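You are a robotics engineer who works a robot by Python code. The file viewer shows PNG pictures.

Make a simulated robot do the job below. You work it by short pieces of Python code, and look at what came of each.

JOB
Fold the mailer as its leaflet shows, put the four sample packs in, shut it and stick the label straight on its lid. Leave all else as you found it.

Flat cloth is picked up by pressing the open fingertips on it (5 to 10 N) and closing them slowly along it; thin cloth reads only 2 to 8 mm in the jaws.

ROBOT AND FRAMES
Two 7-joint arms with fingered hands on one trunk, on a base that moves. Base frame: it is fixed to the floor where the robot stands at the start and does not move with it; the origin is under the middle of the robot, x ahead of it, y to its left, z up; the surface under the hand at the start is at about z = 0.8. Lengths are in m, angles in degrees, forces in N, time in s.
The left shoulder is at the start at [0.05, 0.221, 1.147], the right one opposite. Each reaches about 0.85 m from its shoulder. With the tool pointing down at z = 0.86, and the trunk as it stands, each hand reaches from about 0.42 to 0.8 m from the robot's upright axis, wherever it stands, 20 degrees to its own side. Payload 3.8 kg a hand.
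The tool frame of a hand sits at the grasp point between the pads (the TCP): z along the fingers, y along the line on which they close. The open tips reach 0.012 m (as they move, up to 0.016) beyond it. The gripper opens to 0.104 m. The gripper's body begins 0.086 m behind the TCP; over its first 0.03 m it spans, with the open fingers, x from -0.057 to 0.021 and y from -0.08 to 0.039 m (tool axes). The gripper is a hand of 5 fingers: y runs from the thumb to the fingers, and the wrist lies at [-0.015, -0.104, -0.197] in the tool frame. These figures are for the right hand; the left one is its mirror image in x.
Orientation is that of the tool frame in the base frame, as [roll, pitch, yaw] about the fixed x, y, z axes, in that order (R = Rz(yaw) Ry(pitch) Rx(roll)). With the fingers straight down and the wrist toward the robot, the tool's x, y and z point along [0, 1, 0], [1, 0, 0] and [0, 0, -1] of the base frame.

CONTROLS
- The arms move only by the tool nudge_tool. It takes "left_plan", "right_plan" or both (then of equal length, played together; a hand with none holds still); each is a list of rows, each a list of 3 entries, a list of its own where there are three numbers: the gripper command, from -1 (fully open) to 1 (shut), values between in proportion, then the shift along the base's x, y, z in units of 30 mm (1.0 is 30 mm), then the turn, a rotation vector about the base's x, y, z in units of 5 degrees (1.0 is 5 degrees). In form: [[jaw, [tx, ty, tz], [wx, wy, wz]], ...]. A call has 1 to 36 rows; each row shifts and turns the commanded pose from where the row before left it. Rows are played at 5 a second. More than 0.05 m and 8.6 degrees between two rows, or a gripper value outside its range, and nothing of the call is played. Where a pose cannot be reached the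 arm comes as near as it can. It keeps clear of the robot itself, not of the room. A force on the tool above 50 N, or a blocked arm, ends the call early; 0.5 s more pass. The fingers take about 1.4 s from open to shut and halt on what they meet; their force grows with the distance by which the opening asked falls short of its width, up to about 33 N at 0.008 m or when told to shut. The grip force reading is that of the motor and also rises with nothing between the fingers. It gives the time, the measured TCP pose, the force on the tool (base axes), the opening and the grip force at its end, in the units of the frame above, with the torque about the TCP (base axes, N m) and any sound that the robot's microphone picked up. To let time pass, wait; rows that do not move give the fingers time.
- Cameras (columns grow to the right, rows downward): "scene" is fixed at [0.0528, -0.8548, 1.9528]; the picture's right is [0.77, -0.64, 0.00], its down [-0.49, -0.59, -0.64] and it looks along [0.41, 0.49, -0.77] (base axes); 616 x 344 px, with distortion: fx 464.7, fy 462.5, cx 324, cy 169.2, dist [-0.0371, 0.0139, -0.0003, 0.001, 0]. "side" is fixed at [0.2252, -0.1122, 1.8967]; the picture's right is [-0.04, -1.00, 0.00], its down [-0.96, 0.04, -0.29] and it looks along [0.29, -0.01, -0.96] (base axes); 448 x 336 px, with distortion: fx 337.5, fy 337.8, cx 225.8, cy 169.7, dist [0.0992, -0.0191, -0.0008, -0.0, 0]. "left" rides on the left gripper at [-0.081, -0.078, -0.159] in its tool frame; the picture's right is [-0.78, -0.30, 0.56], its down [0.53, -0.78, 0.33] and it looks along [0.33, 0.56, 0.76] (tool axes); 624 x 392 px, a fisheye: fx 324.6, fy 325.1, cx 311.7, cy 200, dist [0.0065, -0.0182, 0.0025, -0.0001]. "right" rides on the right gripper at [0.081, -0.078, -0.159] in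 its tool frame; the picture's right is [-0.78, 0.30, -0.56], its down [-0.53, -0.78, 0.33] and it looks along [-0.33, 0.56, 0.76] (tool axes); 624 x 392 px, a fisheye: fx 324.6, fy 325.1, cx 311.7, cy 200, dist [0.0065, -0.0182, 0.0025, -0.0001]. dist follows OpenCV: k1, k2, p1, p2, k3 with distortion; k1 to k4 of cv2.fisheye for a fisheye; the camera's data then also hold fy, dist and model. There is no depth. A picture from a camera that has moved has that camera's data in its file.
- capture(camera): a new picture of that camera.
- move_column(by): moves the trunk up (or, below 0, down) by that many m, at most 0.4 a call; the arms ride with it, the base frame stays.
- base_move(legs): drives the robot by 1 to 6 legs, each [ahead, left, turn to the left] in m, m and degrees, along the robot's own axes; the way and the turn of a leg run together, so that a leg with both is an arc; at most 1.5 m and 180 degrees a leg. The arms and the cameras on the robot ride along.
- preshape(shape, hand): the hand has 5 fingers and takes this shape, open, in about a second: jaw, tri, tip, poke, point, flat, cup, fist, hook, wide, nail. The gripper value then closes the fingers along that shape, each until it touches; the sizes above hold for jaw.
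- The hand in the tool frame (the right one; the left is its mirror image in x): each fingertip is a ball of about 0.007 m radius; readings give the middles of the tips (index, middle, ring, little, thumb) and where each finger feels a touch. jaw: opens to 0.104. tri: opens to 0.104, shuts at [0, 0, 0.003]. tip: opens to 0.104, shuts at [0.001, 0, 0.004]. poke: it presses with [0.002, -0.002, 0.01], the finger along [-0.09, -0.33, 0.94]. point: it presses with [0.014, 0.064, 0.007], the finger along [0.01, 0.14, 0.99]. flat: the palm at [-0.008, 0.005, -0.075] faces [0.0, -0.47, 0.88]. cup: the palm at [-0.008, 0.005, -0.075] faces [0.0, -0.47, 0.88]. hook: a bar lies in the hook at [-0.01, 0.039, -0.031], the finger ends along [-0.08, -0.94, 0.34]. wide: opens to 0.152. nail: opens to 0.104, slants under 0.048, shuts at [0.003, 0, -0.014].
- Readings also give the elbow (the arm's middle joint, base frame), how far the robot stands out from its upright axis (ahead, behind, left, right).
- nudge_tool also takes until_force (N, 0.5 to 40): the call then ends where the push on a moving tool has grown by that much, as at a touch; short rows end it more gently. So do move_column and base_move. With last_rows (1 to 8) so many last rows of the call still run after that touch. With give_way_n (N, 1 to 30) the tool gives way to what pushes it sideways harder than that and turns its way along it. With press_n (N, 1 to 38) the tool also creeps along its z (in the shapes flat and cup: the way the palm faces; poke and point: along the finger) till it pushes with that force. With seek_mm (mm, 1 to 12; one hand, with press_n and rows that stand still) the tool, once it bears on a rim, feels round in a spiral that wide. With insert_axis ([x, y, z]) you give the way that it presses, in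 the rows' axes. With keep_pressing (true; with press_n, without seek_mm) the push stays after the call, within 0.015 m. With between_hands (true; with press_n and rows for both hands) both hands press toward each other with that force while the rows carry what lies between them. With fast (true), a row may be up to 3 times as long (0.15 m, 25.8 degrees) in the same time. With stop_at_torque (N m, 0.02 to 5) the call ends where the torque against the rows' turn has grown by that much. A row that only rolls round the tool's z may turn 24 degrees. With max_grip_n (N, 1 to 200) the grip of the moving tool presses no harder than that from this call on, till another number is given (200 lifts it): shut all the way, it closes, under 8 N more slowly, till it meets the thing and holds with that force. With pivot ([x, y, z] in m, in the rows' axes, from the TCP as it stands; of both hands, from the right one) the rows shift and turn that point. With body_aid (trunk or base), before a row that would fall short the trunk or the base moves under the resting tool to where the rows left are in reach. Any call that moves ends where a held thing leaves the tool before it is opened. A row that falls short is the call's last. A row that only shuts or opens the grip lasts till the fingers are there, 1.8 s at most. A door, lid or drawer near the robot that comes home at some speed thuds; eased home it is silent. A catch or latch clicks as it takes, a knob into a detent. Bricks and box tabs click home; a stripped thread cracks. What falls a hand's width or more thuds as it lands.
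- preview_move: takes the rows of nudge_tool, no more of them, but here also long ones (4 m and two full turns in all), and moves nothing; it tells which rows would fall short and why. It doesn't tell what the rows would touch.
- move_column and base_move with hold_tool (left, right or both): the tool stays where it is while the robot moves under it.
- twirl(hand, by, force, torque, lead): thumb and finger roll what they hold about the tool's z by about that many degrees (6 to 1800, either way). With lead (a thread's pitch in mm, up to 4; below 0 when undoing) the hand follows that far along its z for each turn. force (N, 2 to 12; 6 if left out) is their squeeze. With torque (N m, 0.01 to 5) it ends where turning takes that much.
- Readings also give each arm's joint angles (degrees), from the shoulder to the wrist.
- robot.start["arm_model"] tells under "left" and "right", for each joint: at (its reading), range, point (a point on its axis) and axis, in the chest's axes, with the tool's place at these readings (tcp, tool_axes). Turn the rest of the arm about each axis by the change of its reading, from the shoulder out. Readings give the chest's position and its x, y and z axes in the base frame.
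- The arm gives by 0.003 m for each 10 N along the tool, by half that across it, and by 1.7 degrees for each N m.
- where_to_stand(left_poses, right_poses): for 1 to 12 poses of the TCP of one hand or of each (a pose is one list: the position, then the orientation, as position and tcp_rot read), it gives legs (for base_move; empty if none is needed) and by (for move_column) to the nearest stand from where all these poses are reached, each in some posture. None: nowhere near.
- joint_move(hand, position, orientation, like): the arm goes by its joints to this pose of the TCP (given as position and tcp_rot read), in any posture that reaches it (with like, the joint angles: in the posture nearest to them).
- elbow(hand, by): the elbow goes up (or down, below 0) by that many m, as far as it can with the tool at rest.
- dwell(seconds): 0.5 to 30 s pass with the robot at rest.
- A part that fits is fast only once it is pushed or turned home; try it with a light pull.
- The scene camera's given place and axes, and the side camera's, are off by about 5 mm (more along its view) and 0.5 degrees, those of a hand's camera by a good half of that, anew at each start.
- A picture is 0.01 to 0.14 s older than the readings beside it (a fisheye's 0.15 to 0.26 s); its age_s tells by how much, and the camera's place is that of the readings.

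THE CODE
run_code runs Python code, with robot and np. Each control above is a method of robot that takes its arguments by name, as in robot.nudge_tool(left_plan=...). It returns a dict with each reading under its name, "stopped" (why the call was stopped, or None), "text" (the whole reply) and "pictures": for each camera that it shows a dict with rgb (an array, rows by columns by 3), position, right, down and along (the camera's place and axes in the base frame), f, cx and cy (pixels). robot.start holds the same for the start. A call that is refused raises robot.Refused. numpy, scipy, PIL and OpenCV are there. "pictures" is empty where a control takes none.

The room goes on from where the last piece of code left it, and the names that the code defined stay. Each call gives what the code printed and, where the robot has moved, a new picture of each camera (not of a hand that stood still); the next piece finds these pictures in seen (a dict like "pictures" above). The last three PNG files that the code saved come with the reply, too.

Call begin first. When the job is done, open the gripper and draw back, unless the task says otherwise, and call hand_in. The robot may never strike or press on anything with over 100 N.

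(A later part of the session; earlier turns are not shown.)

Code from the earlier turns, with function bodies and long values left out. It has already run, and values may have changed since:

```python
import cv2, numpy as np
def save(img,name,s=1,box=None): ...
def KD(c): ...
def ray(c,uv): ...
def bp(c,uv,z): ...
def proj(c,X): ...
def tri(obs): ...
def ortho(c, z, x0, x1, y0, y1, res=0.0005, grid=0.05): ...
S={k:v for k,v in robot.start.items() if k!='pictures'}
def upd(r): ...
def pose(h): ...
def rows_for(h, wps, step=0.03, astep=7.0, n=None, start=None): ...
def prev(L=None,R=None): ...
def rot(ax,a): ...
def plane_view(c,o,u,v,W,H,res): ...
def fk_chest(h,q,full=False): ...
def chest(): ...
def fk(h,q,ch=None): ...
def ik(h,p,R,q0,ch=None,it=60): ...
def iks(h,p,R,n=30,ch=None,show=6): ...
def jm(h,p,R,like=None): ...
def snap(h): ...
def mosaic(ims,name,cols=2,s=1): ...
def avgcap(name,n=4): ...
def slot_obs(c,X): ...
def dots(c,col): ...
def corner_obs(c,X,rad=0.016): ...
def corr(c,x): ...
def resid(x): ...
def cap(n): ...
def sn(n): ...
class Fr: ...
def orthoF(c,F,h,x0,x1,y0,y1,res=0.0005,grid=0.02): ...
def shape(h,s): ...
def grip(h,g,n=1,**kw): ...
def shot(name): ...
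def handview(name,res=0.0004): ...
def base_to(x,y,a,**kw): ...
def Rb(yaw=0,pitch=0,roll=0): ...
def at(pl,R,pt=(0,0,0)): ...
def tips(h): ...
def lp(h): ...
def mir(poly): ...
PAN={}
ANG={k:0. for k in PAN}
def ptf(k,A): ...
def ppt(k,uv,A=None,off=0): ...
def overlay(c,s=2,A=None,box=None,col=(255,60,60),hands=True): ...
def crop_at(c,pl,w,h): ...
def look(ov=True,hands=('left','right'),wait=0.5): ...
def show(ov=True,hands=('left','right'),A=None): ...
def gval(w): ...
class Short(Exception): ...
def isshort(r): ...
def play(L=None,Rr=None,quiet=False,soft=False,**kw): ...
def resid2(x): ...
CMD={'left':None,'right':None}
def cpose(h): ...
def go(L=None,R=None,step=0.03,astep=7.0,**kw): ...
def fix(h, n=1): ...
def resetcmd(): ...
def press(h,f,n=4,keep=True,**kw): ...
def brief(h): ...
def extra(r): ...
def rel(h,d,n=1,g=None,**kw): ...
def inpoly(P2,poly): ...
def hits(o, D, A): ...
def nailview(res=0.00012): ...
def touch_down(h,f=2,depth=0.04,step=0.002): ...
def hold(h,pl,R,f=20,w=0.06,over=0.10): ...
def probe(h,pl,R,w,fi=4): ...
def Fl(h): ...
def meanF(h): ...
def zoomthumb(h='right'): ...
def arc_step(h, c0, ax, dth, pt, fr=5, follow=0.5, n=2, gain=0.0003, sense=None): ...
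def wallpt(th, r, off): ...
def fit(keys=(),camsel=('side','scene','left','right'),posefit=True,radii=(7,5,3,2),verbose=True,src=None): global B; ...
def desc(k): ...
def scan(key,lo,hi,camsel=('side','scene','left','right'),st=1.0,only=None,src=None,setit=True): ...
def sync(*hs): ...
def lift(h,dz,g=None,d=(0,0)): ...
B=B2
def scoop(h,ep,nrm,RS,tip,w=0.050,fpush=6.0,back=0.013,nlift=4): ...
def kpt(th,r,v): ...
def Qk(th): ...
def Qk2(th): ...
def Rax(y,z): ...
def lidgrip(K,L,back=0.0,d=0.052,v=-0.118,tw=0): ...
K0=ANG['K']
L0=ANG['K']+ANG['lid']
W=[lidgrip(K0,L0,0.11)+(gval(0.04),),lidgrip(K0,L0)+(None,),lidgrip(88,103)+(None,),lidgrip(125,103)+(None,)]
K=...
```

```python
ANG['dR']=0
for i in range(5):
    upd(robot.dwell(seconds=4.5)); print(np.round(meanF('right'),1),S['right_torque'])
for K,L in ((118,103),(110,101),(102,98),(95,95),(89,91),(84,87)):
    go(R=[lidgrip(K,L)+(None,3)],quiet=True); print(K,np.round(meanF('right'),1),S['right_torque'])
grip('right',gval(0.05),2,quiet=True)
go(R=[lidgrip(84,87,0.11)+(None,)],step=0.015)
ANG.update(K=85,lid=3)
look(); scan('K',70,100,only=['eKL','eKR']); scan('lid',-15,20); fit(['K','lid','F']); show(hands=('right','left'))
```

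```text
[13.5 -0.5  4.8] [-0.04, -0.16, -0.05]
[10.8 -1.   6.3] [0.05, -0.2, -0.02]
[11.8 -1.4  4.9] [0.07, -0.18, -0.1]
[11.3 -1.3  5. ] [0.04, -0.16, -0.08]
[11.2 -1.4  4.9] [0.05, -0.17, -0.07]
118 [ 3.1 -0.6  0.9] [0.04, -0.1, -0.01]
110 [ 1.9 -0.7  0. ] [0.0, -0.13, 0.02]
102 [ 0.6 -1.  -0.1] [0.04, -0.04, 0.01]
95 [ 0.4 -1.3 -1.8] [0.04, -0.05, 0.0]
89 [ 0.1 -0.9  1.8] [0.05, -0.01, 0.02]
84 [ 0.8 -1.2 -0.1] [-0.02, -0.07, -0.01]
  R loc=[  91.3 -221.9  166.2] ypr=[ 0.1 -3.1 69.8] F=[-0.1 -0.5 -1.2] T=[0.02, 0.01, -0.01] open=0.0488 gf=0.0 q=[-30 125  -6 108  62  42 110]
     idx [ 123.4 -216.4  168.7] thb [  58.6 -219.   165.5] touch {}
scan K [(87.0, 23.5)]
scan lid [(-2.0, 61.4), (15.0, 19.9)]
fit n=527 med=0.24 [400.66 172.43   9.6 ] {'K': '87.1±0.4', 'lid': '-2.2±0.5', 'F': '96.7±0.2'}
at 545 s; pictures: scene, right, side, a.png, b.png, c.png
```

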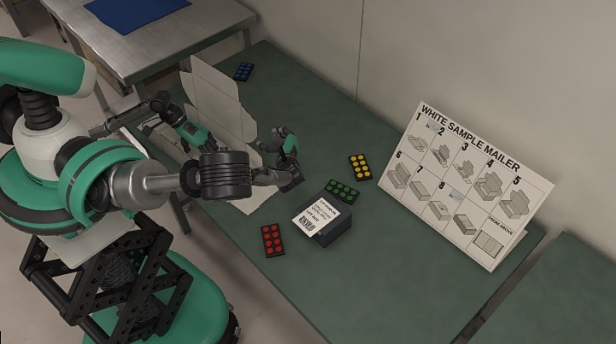

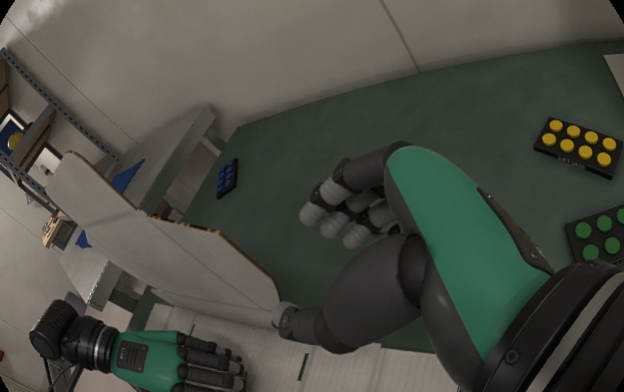

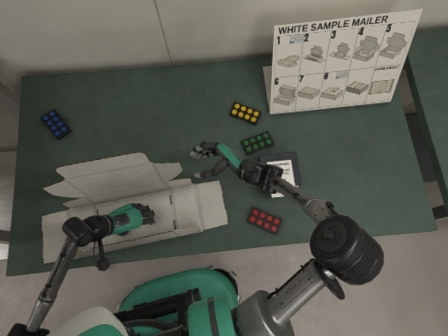

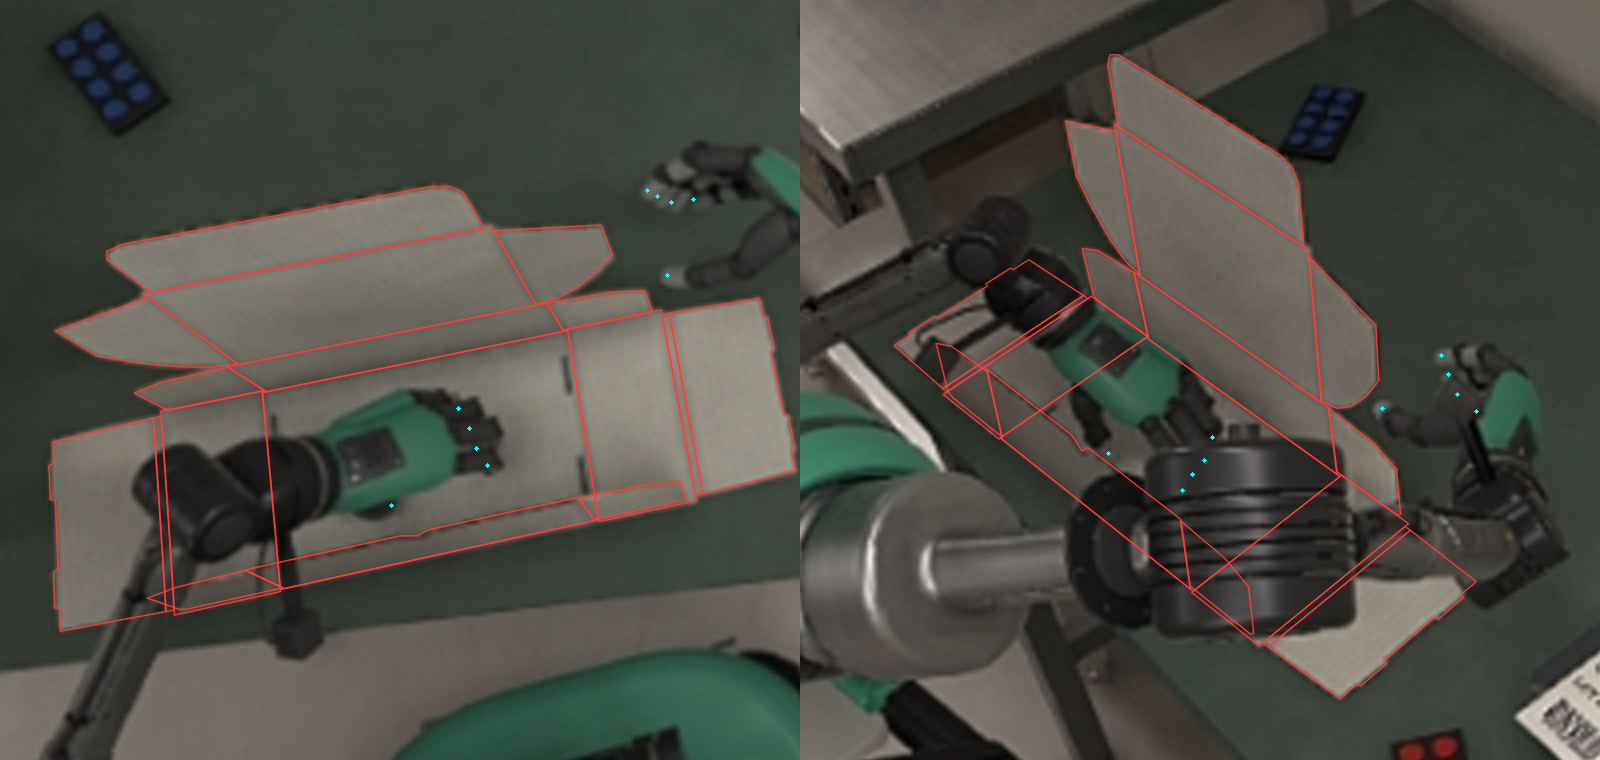

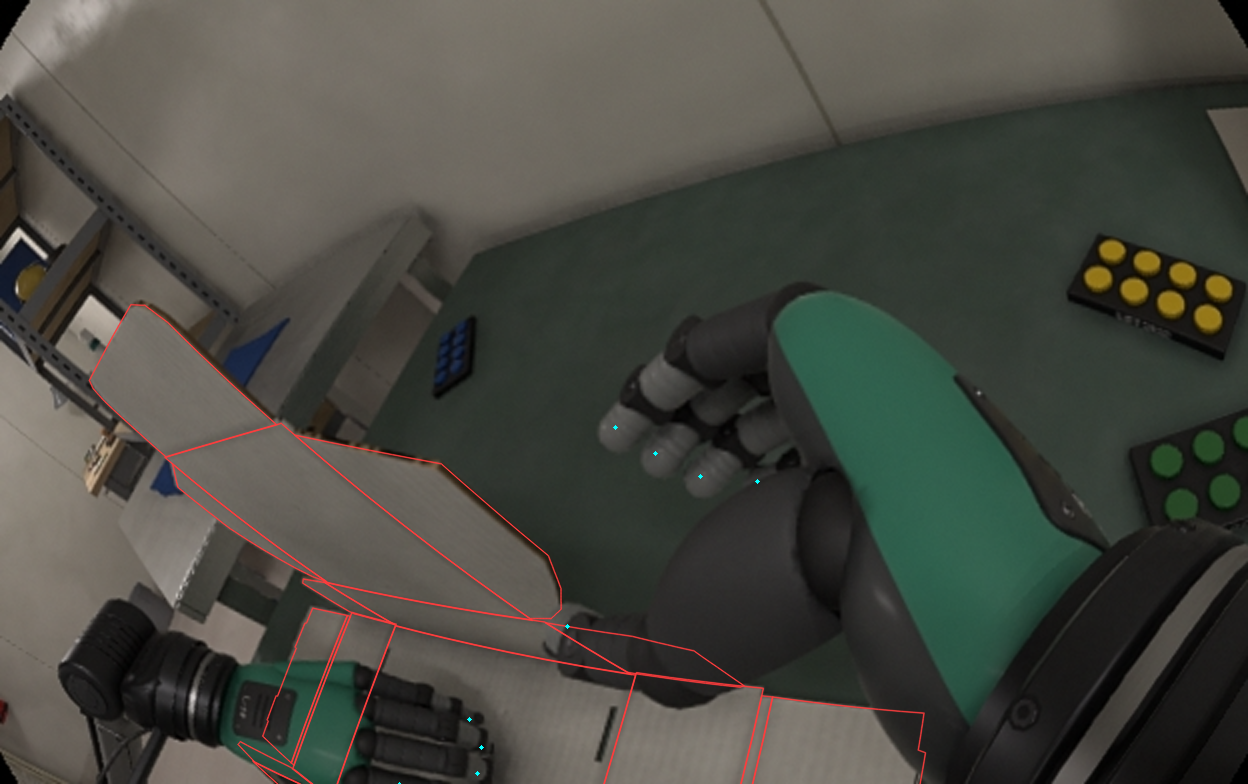

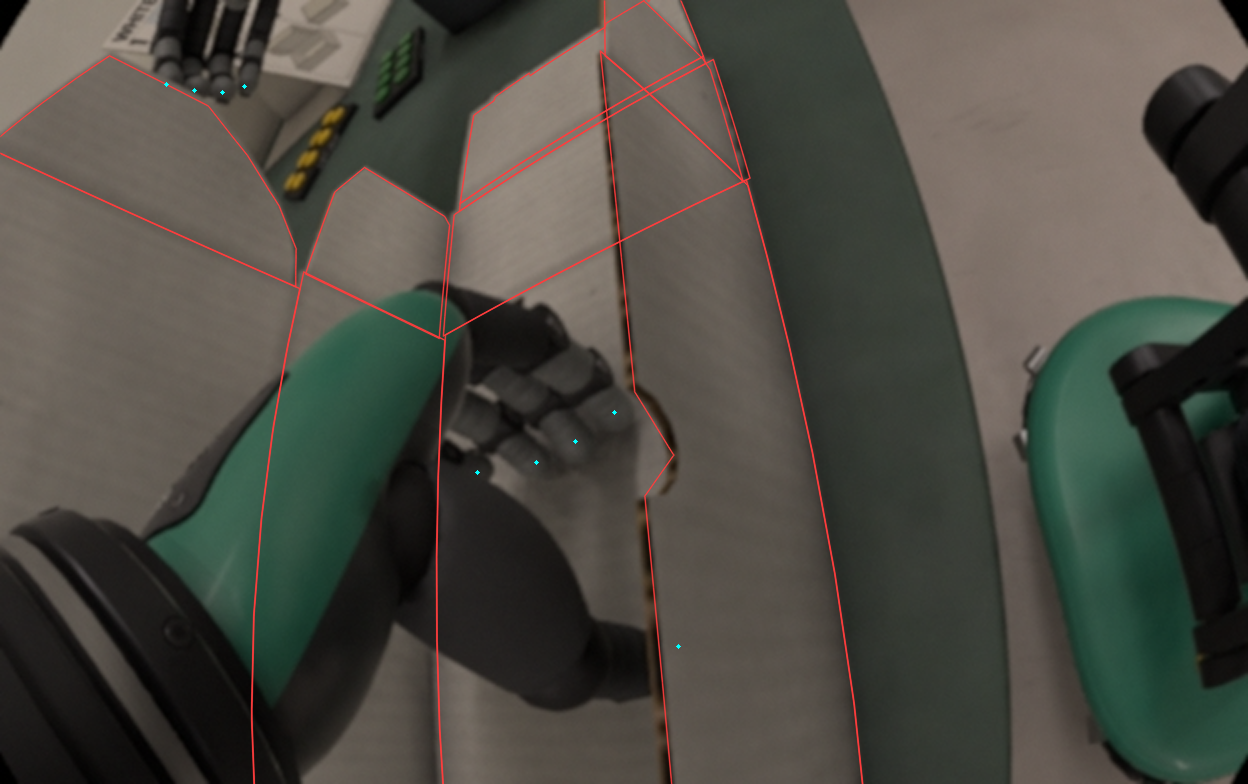

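```python
Rp=Rb(10,-10,-15)
go(R=[(B.w([0.02,-0.33,0.24]),None,None)],quiet=True)
q,e=ik('right',B.w([-0.02,-0.30,0.22]),Rb(20,0),[30,40,-30,110,30,-90,40]);print(q,e)
jm('right',B.w([-0.02,-0.30,0.22]),Rb(20,0),q); sync('right')
shape('right','point')
lift('left',0.02)
RL=Rb(-80)
go(L=[(at([-0.005,0.045,0.03],RL),RL,gval(0.06))],step=0.01,quiet=True); sync('left')
touch_down('left',3,0.025,0.003); press('left',25,8)
PT_=np.array([0.0135,0.063,0.0005])
print(np.round(B.R.inv().apply(Rb(0,-15,15).apply([0,0,-1])),2))
look(); fit(['K','lid','F']); show(hands=('right',))
```

```text
[ -6.1121  59.9272  36.5269 138.9831  74.5809 -89.494   13.4063] 1.386584496565693e-05
  R loc=[ -19.6 -300.6  219.7] ypr=[20.   0.1 -0.2] F=[-0.3  0.1  0.5] T=[0.0, 0.04, -0.02] open=0.0488 gf=0.1 q=[ -6  60  36 139  74 -90  13]
     idx [   8.4 -284.1  216. ] thb [ -49.7 -313.   216. ] touch {}
  q [-6.1, 59.5, 36.5, 139.2, 74.3, -89.6, 13.3]
right point 0.0 [[0.0135, 0.0639, -0.0017], [-0.0094, -0.0081, -0.0521], [-0.025, -0.0111, -0.0586], [-0.0372, -0.0108, -0.0602], [0.0181, 0.0333, -0.0264]]
  STOPPED stopped in row 1 (left hand): the held thing left the tool; the commanded pose is now the 
  STOPPED stopped in row 7 (left hand): the force on the tool changed by as much as was asked; the c
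  L loc=[-4.3 43.8 14.9] ypr=[-80.1   0.3   0.5] F=[-1.   1.9 25.2] T=[-0.09, 0.02, -0.09] open=0.0597 gf=0.0 q=[ 24  23 -30 112  55 -84 -40]
     idx [-3.4  6.  10.7] thb [-10.6  81.6  11.6] touch {'i': [-7, 4, 3], 'm': [9, 10, 4], 'T': [-15, 84, 4]}
[ 0.25 -0.26  0.93]
fit n=593 med=0.23 [400.34 172.     9.64] {'K': '86.3±0.4', 'lid': '-1.2±0.5', 'F': '96.4±0.2'}
at 561 s; pictures: scene, right, left, side, c.png, a.png, b.png
```

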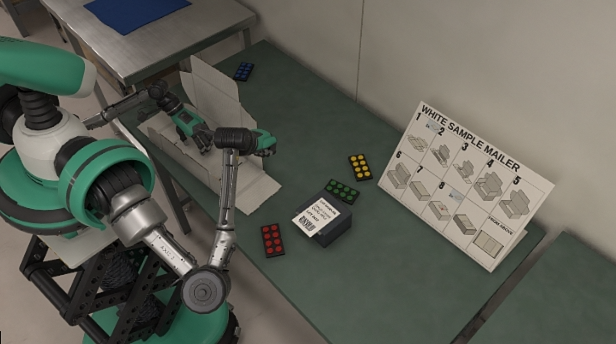

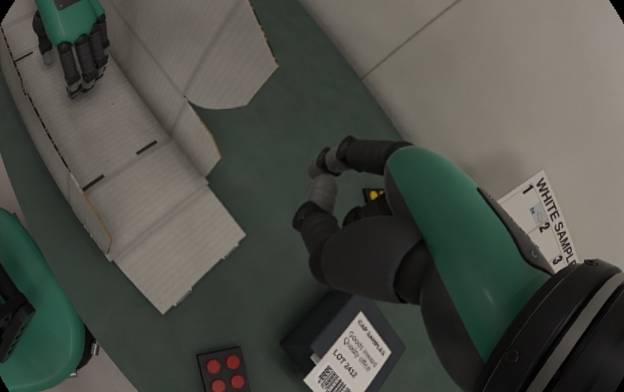

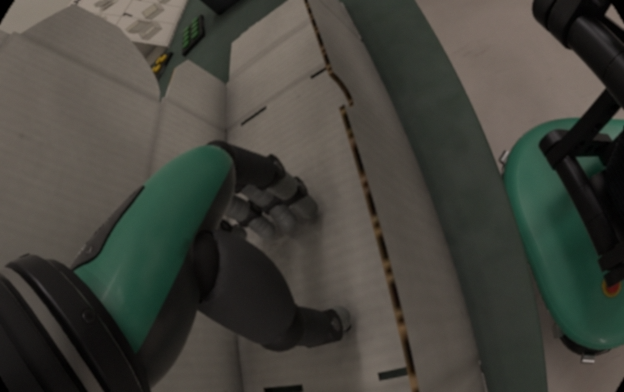

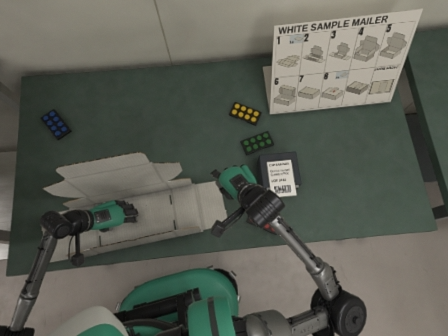

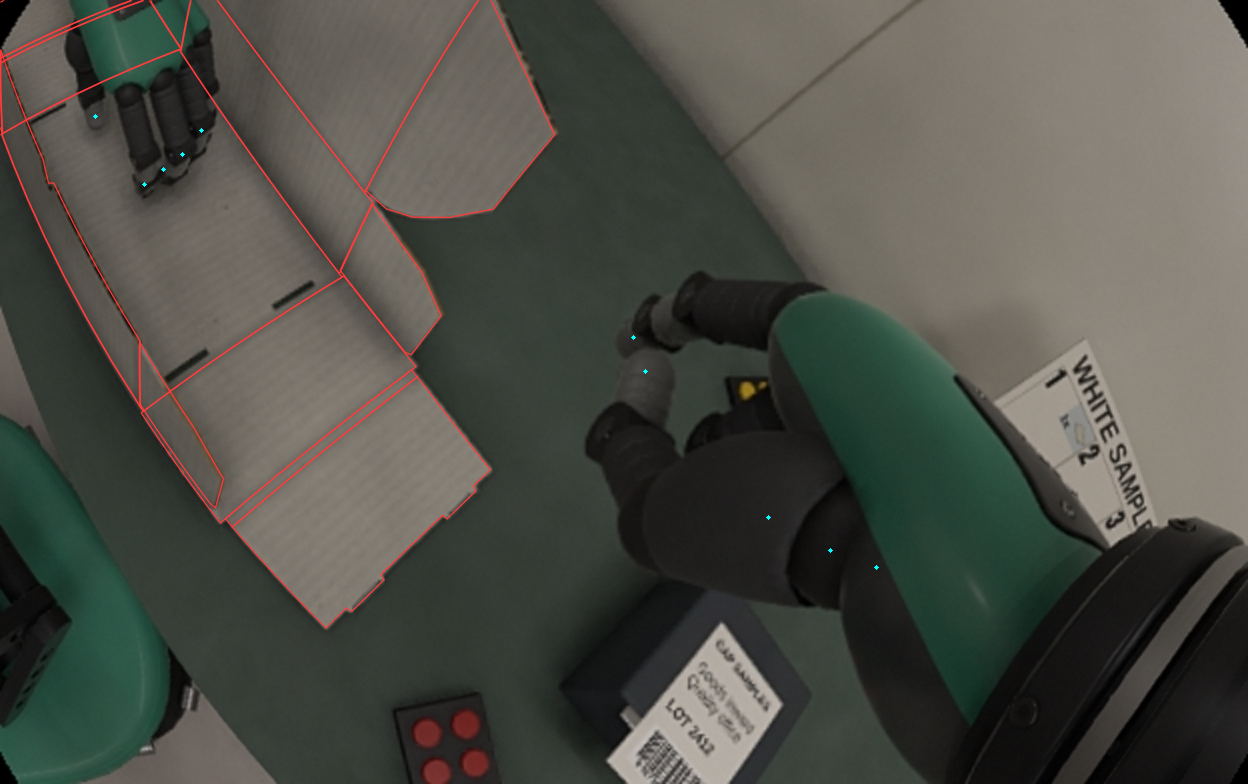

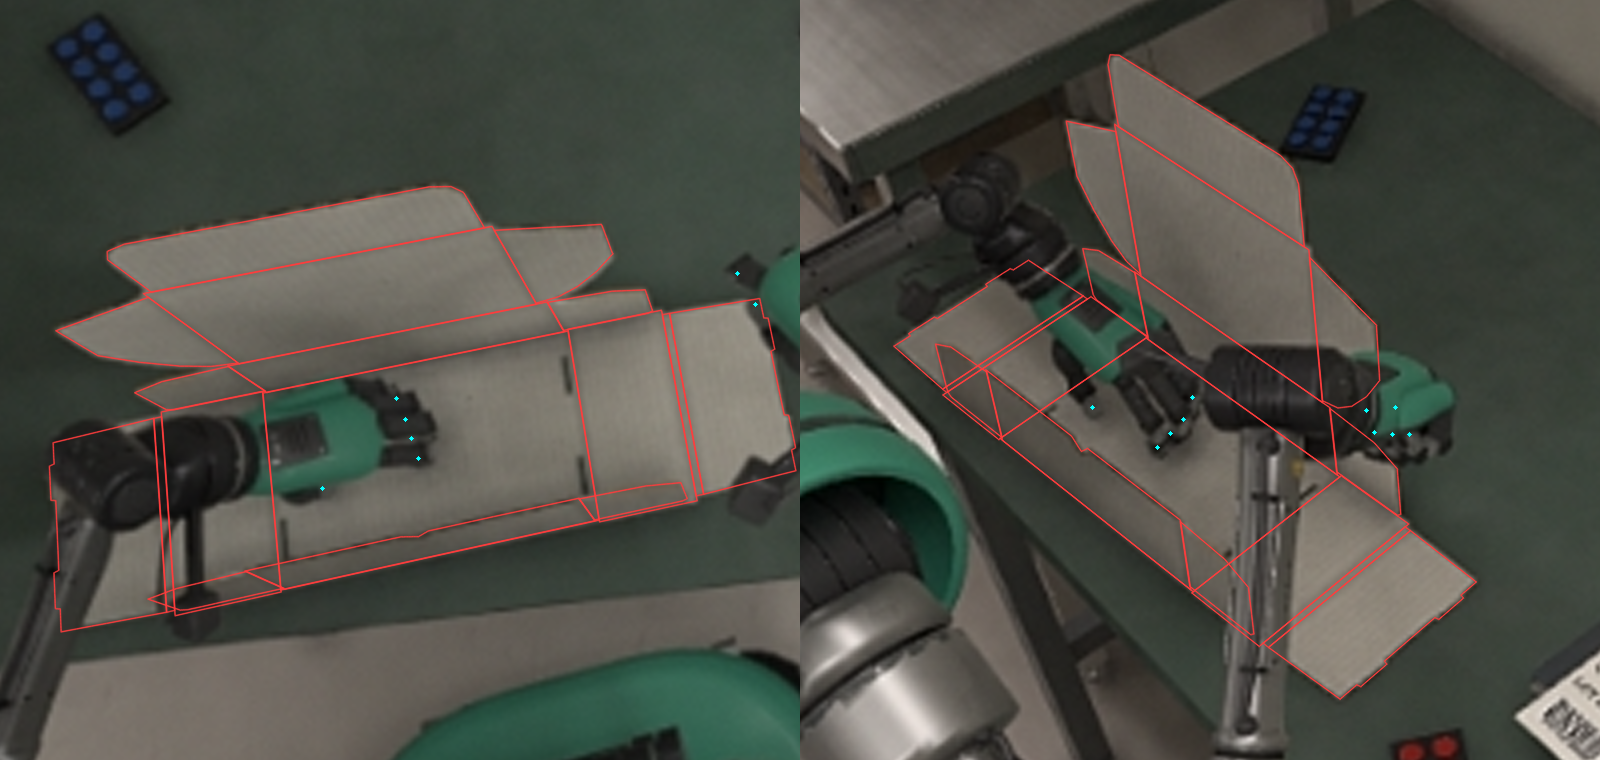

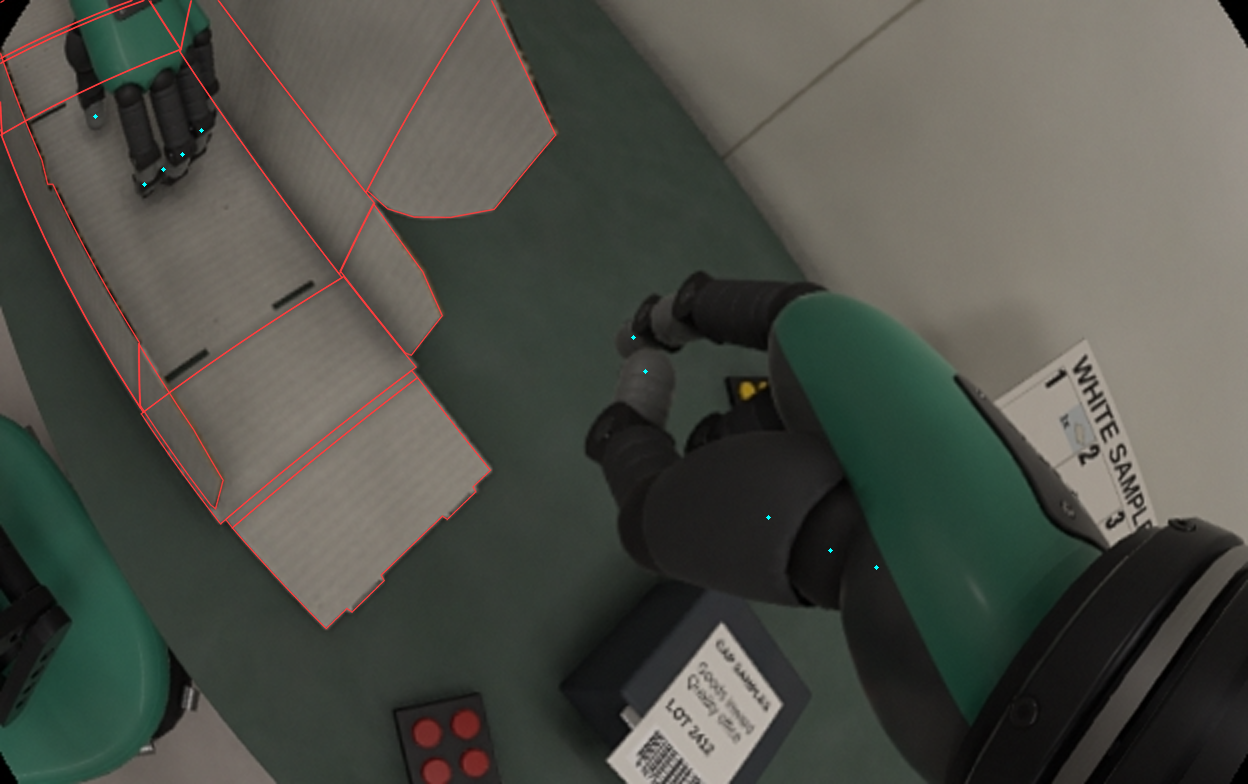

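```python
def lift(h,dz,g=None,d=(0,0)):
    p0=pose(h)[0]+B.R.apply([d[0],d[1],dz])
    for i in range(4):
        CMD[h]=None; r=go(**{h[0].upper():[(p0,None,g)]},step=0.02,quiet=True)
        if not r['stopped']: break
    sync(h)
def handspheres(shape,w=0.104,h='right'):
    S_=[]
    def seg(name,a,b,ra,rb=None):
        a=np.array(a,float);b=np.array(b,float); rb=ra if rb is None else rb; n=max(2,int(np.linalg.norm(b-a)/0.006)+1)
        for t in np.linspace(0,1,n): S_.append((name,a+(b-a)*t,ra+(rb-ra)*t))
    for x in(-0.041,-0.029,-0.018,-0.006,0.005): seg('palm',(x,-0.05,-0.121),(x,0.02 if x>-0.035 else 0.01,-0.089),0.018,0.015)
    seg('wrist',(-0.015,-0.068,-0.15),(-0.015,-0.104,-0.197),0.036,0.05)
    seg('cam',(0.085,-0.085,-0.168),(0.085,-0.085,-0.168),0.026); seg('cam',(0.08,-0.085,-0.168),(0.02,-0.085,-0.175),0.008)
    KN={'i':(0.011,0.033,-0.083),'m':(-0.008,0.037,-0.088),'r':(-0.027,0.032,-0.085),'l':(-0.044,0.022,-0.085)}
    def fing(n,pip,dip,tip): seg(n,KN[n],pip,0.009,0.008); seg(n,pip,dip,0.008,0.007); seg(n+'tip',dip,tip,0.007)
    def thumb(mcp,ip,tip): seg('T',(0.004,-0.031,-0.09),mcp,0.018,0.011); seg('T',mcp,ip,0.009,0.008); seg('Ttip',ip,tip,0.008,0.007)
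    def curled():
        for n,x,dz,dy in(('m',-0.009,0,0),('r',-0.026,-0.004,-0.003),('l',-0.039,-0.010,-0.006)): fing(n,(x,0.031+dy,-0.037+dz),(x,0.004+dy,-0.035+dz),(x,-0.005+dy,-0.049+dz))
    if shape in('jaw','tip'):
        f=w/0.104; yt=0.007+w/2
        for n,x,zt in(('i',0.006,0.004),('m',-0.011,0.004),('r',-0.028,0.0),('l',-0.043,-0.016)):
            if shape=='tip' and n!='i': continue
            o={'i':0,'m':0.008,'r':0.004,'l':-0.005}[n]
            fing(n,(x,np.interp(f,[0,.5,1],[0.021,0.043,0.05])+o,-0.036 if n!='l' else -0.048),(x,np.interp(f,[0,.5,1],[0.013,0.041,0.056])+o/2,zt-0.017),(x,yt,zt))
        if shape=='tip': curled()
        thumb((0.003,np.interp(f,[0,1],[-0.031,-0.042]),-0.052),(0.001,np.interp(f,[0,.5,1],[-0.016,-0.042,-0.053]),-0.02),(0,-yt,0.002))
    elif shape=='nail':
        yt=0.007+w/2; curled(); fing('i',(0.005,yt+0.028,-0.046),(0.002,yt+0.02,-0.022),(0,yt,-0.013)); thumb((0.003,-0.045,-0.055),(0.002,-yt-0.022,-0.023),(0.001,-yt,-0.014))
    elif shape=='point':
        curled(); fing('i',(0.013,0.055,-0.041),(0.013,0.064,-0.016),(0.0135,0.064,0.0)); thumb((0.014,-0.018,-0.053),(0.018,0.012,-0.026),(0.018,0.033,-0.027))
    elif shape=='poke':
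        curled(); fing('i',(0.007,0.017,-0.036),(0.004,0.008,-0.013),(0.002,0,0.004)); thumb((0.008,-0.043,-0.056),(0.008,-0.021,-0.028),(0.007,-0.002,-0.041))
    elif shape=='flat':
        for n,t in(('i',(0.012,0.096,-0.024)),('m',(-0.011,0.106,-0.019)),('r',(-0.033,0.098,-0.024)),('l',(-0.055,0.076,-0.036))):
            k=np.array(KN[n]);t=np.array(t); fing(n,k+(t-k)*0.52+[0,0.004,-0.004],k+(t-k)*0.8+[0,0.003,-0.003],t)
        thumb((0.028,0.008,-0.072),(0.038,0.037,-0.053),(0.041,0.057,-0.047))
    nm=np.array([s[0] for s in S_]); C=np.array([s[1] for s in S_]); r=np.array([s[2] for s in S_])
    if h=='left': C=C*[-1,1,1]
    return nm,C,r
def polydist(P2,poly):
    V=np.array(poly,float); d=np.full(len(P2),1e9)
    for i in range(len(V)):
        a,b=V[i],V[(i+1)%len(V)]; t=np.clip((P2-a)@(b-a)/((b-a)@(b-a)),0,1); d=np.minimum(d,np.linalg.norm(P2-a-t[:,None]*(b-a),axis=1))
    d[inpoly(P2,poly)]=0; return d
def clear(h,p,R,shape,w=0.104,A=None,thr=8,other=None):
    nm,C,r=handspheres(shape,w,h); X=B.l(p+R.apply(C)); A=A or ANG; out={}
    def rec(k,d):
        for i in np.nonzero(d<thr)[0]:
            kk=nm[i]+'-'+k; out[kk]=min(out.get(kk,99),int(round(d[i])))
    for k in PAN:
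        Rp,t=ptf(k,A); L=(X-t)@Rp*1000; rec(k,np.hypot(polydist(L[:,:2],PAN[k][3]),L[:,2])-r*1000-1)
    rec('table',(X[:,2]-r)*1000)
    if other is not None:
        h2='left' if h=='right' else 'right'; p2,R2=other[2:] if len(other)>2 else pose(h2); n2,C2,r2=handspheres(other[0],other[1],h2); X2=B.l(p2+R2.apply(C2))
        D=np.linalg.norm(X[:,None]-X2[None],axis=2)-r[:,None]-r2[None]; rec('otherhand',D.min(1)*1000-7)
    return {str(k):v for k,v in out.items()}
def AA(**kw): A=dict(ANG); A.update(kw); return A
def earpt(k,e,r=56,hh=58,off=0.0085,A=None):
    sg=1 if k[2]=='L' else -1; su=-1 if k[1]=='F' else 1
    A=dict(A or ANG); A[k]=e
    return ppt(k,[su*(78.5+hh),sg*(120+r)],A,-off)
lift('left',0.012)
r=base_to(-0.125,0.083,9.6,hold_tool='left'); sync()
look(); fit(['K','lid','F'])
brief('left')
Re=Rb(0,-12,15); PT_=np.array([0.0135,0.064,0.0])
for k in('eKR','eFR'):
    for e in(-8,20,50,80,105,125):
        A=AA(F=88,eKR=86 if k=='eFR' else e,eFR=e if k=='eFR' else 0)
        print(k,e,clear('right',at(earpt(k,e,A=A),Re,PT_),Re,'point',A=A,other=('jaw',0.06)))
```

```text
base [-0.1255, 0.0873, 9.7]
fit n=641 med=0.21 [400.3  172.32   9.6 ] {'K': '86.4±0.4', 'lid': '-1.5±0.5', 'F': '96.0±0.2'}
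  L loc=[-2.5 45.8 15. ] ypr=[-79.9  -0.2  -0.1] F=[-0.1 -0.2  1.2] T=[-0.02, 0.03, 0.0] open=0.0607 gf=0.1 q=[ 43  15 -30  81  58 -83 -51]
     idx [-1.9  8.4 11.5] thb [-9.  83.5 12.2] touch {'i': [-5, 5, 3]}
eKR -8 {'i-eKR': 3, 'itip-eKR': 1}
eKR 20 {'i-eKR': 5, 'itip-eKR': 0}
eKR 50 {'i-eKR': 6, 'itip-eKR': 0}
eKR 80 {'i-eKR': 6, 'itip-eKR': 0}
eKR 105 {'i-eKR': 5, 'itip-eKR': 0}
eKR 125 {'i-eKR': 3, 'itip-eKR': 0}
eFR -8 {'i-eFR': -2, 'itip-eFR': -2}
eFR 20 {'i-eFR': 0, 'itip-eFR': 0}
eFR 50 {'i-eFR': 3, 'itip-eFR': 0}
eFR 80 {'i-eFR': 5, 'itip-eFR': 0}
eFR 105 {'i-eFR': 6, 'itip-eFR': 0}
eFR 125 {'i-eFR': 7, 'itip-eFR': 0}
at 566 s; pictures: scene, right, side, a.png, b.png, c.png
```

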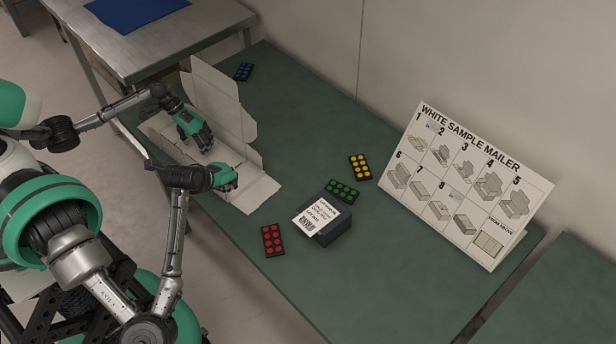

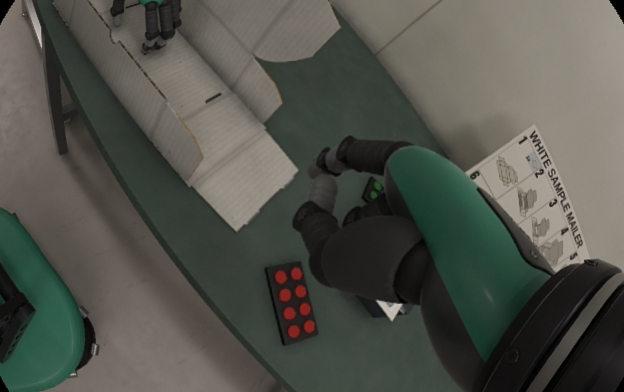

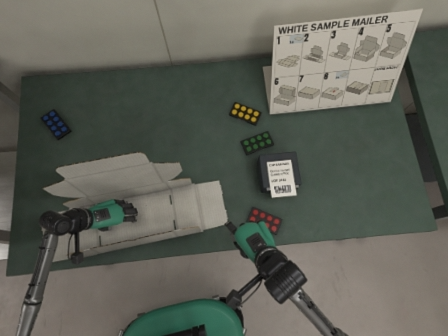

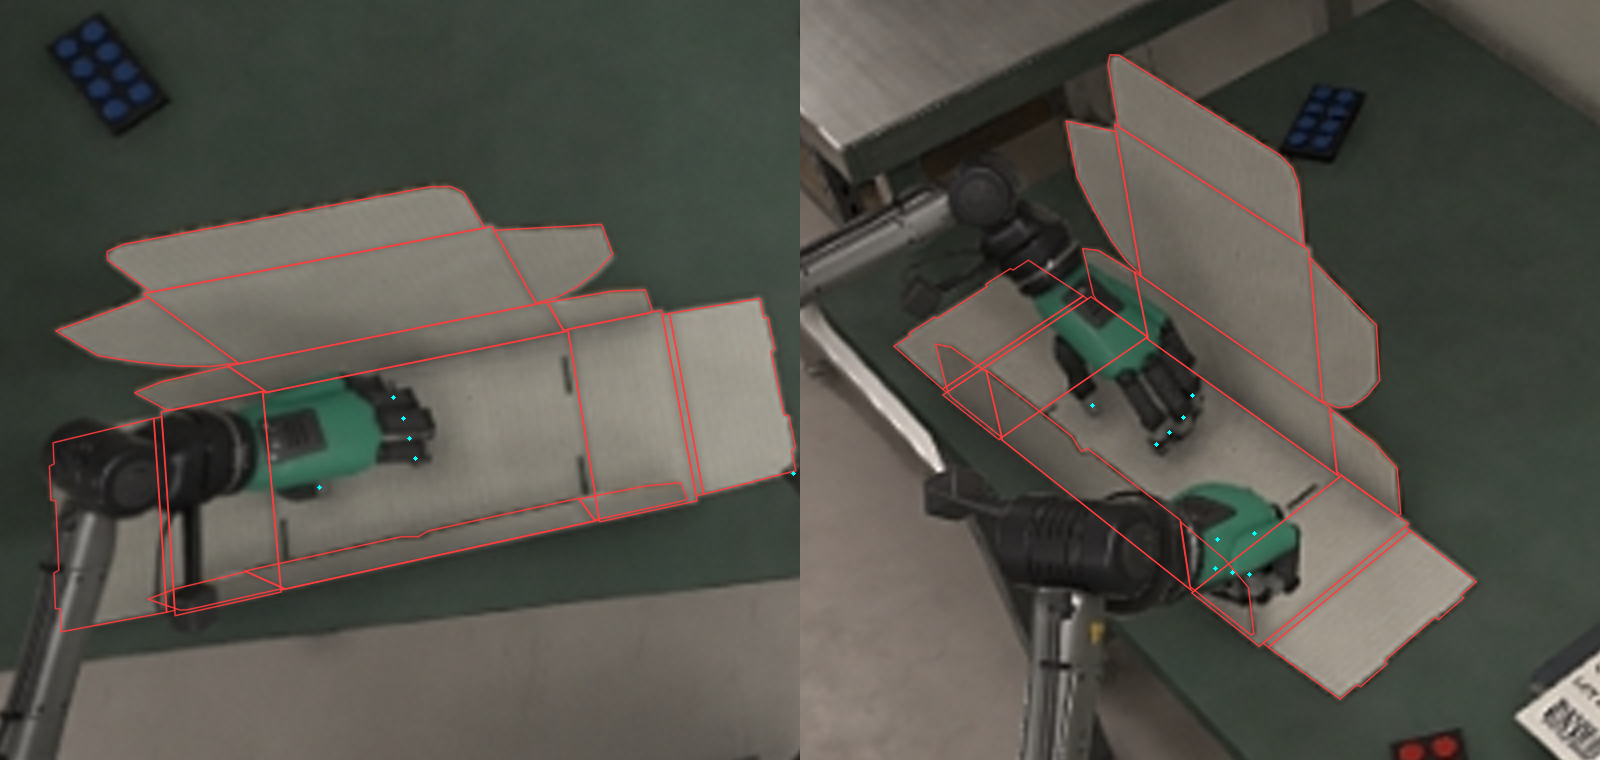

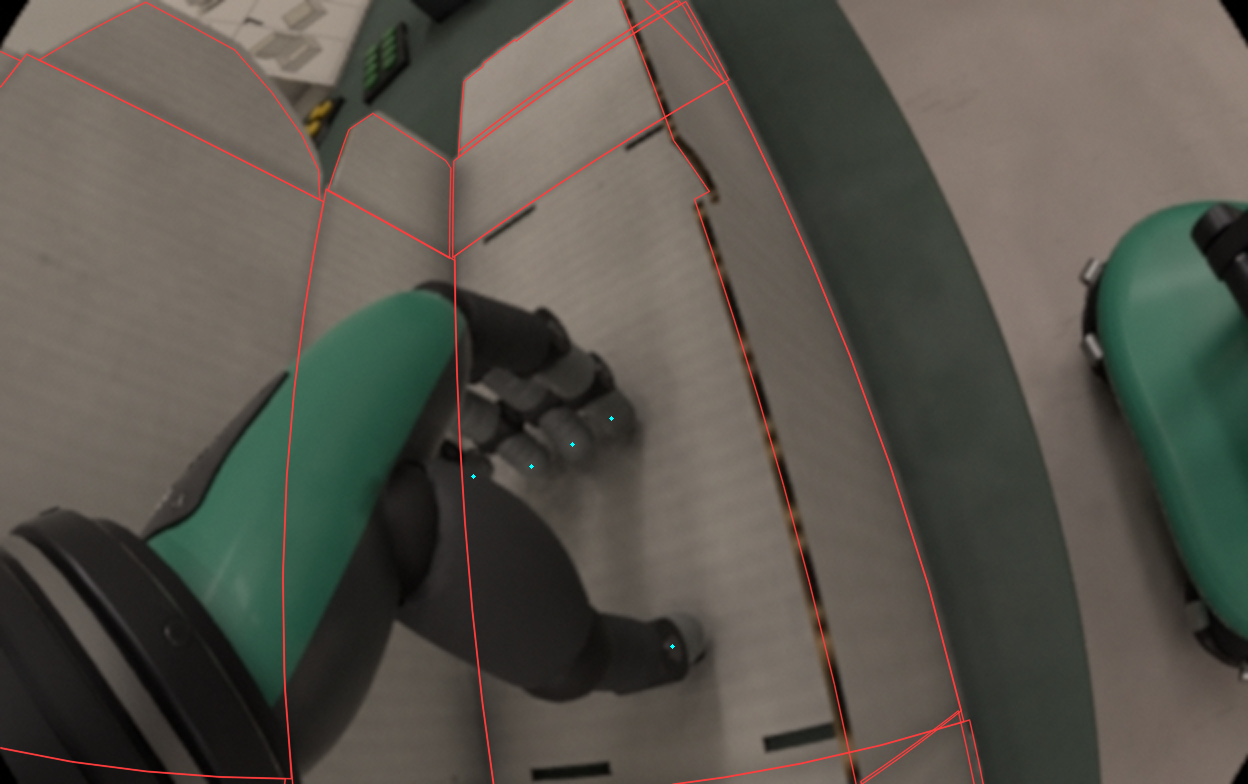

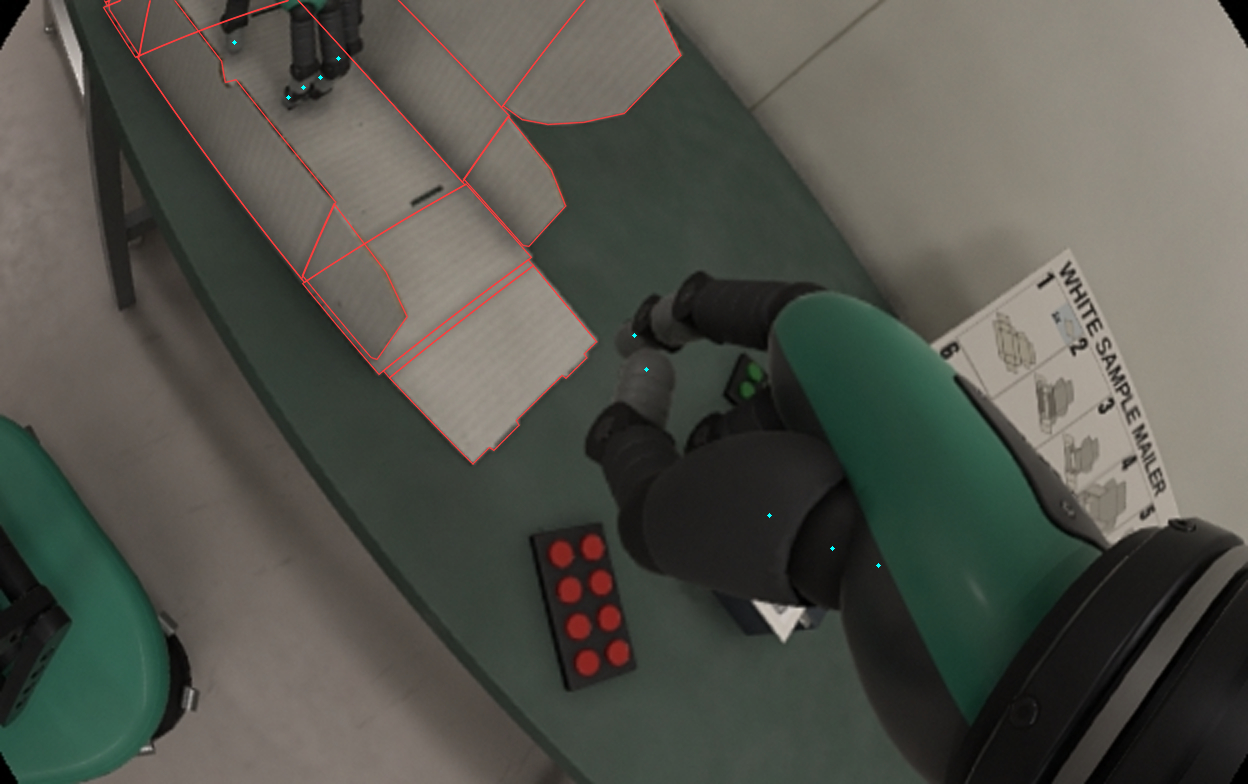

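```python
def lift(h,dz,g=None,d=(0,0)):
    p0=pose(h)[0]+B.R.apply([d[0],d[1],dz])
    for i in range(5):
        CMD[h]=None; r=go(**{h[0].upper():[(p0,None,g)]},step=0.02,quiet=True); sync(h)
        if np.linalg.norm(pose(h)[0]-p0)<0.004: break
press('left',25,8)
def fwin(th,v,r=66): return ppt('F',[-78.5-r,v],AA(F=th),0.0085)
Rf=Rb(0,-20,10)
for th in(106,90,70,62): print(th,clear('right',at(fwin(th,-85),Rf,PT_),Rf,'point',A=AA(F=min(th,96)),other=('jaw',0.06)))
go(R=[(at(fwin(106,-85)+[0,0,0.07],Rf,PT_),Rf,None)],quiet=True); sync('right')
go(R=[(at(fwin(106,-85),Rf,PT_),Rf,None)],step=0.015,quiet=True)
for th in (96,86,76,68):
    go(R=[(at(fwin(th,-85),Rf,PT_),Rf,None,2)],quiet=True); print(th,np.round(meanF('right'),1))
upd(robot.dwell(seconds=3))
go(R=[(at(fwin(85,-85),Rf,PT_),Rf,None,3),(at(fwin(106,-85),Rf,PT_),Rf,None,3),(at(fwin(106,-85)+[0,0,0.05],Rf,PT_),Rf,None,3)],quiet=True)
look(); scan('F',75,100); fit(['K','lid','F']); show(hands=('right','left'))
```

```text
L loc=[-2.2 43.4 14.5] ypr=[-79.9   0.2   0.3] F=[-2.8  3.  27.3] T=[0.01, 0.14, -0.08] open=0.0617 gf=0.1 q=[ 43  15 -30  80  59 -82 -51]
     idx [-2.2  6.2 11.3] thb [-8.8 81.8 12. ] touch {'i': [-5, 3, 2], 'm': [13, 8, 3], 'T': [-14, 85, 2]}
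106 {}
90 {'i-F': 6, 'itip-F': 1}
70 {'itip-F': 1}
62 {'itip-F': 1}
96 [ 0.4  0.2 -0. ]
86 [ 0.5 -0.6  0.5]
76 [ 1.7 -0.1 -0. ]
68 [ 1.6 -0.2 -0.4]
scan F [(77.0, 36.7), (84.0, 31.7)]
fit n=418 med=0.22 [401.08 172.04   9.51] {'K': '87.5±0.4', 'lid': '-2.7±0.5', 'F': '74.7±0.4'}
at 585 s; pictures: scene, right, side, a.png, b.png, c.png
```

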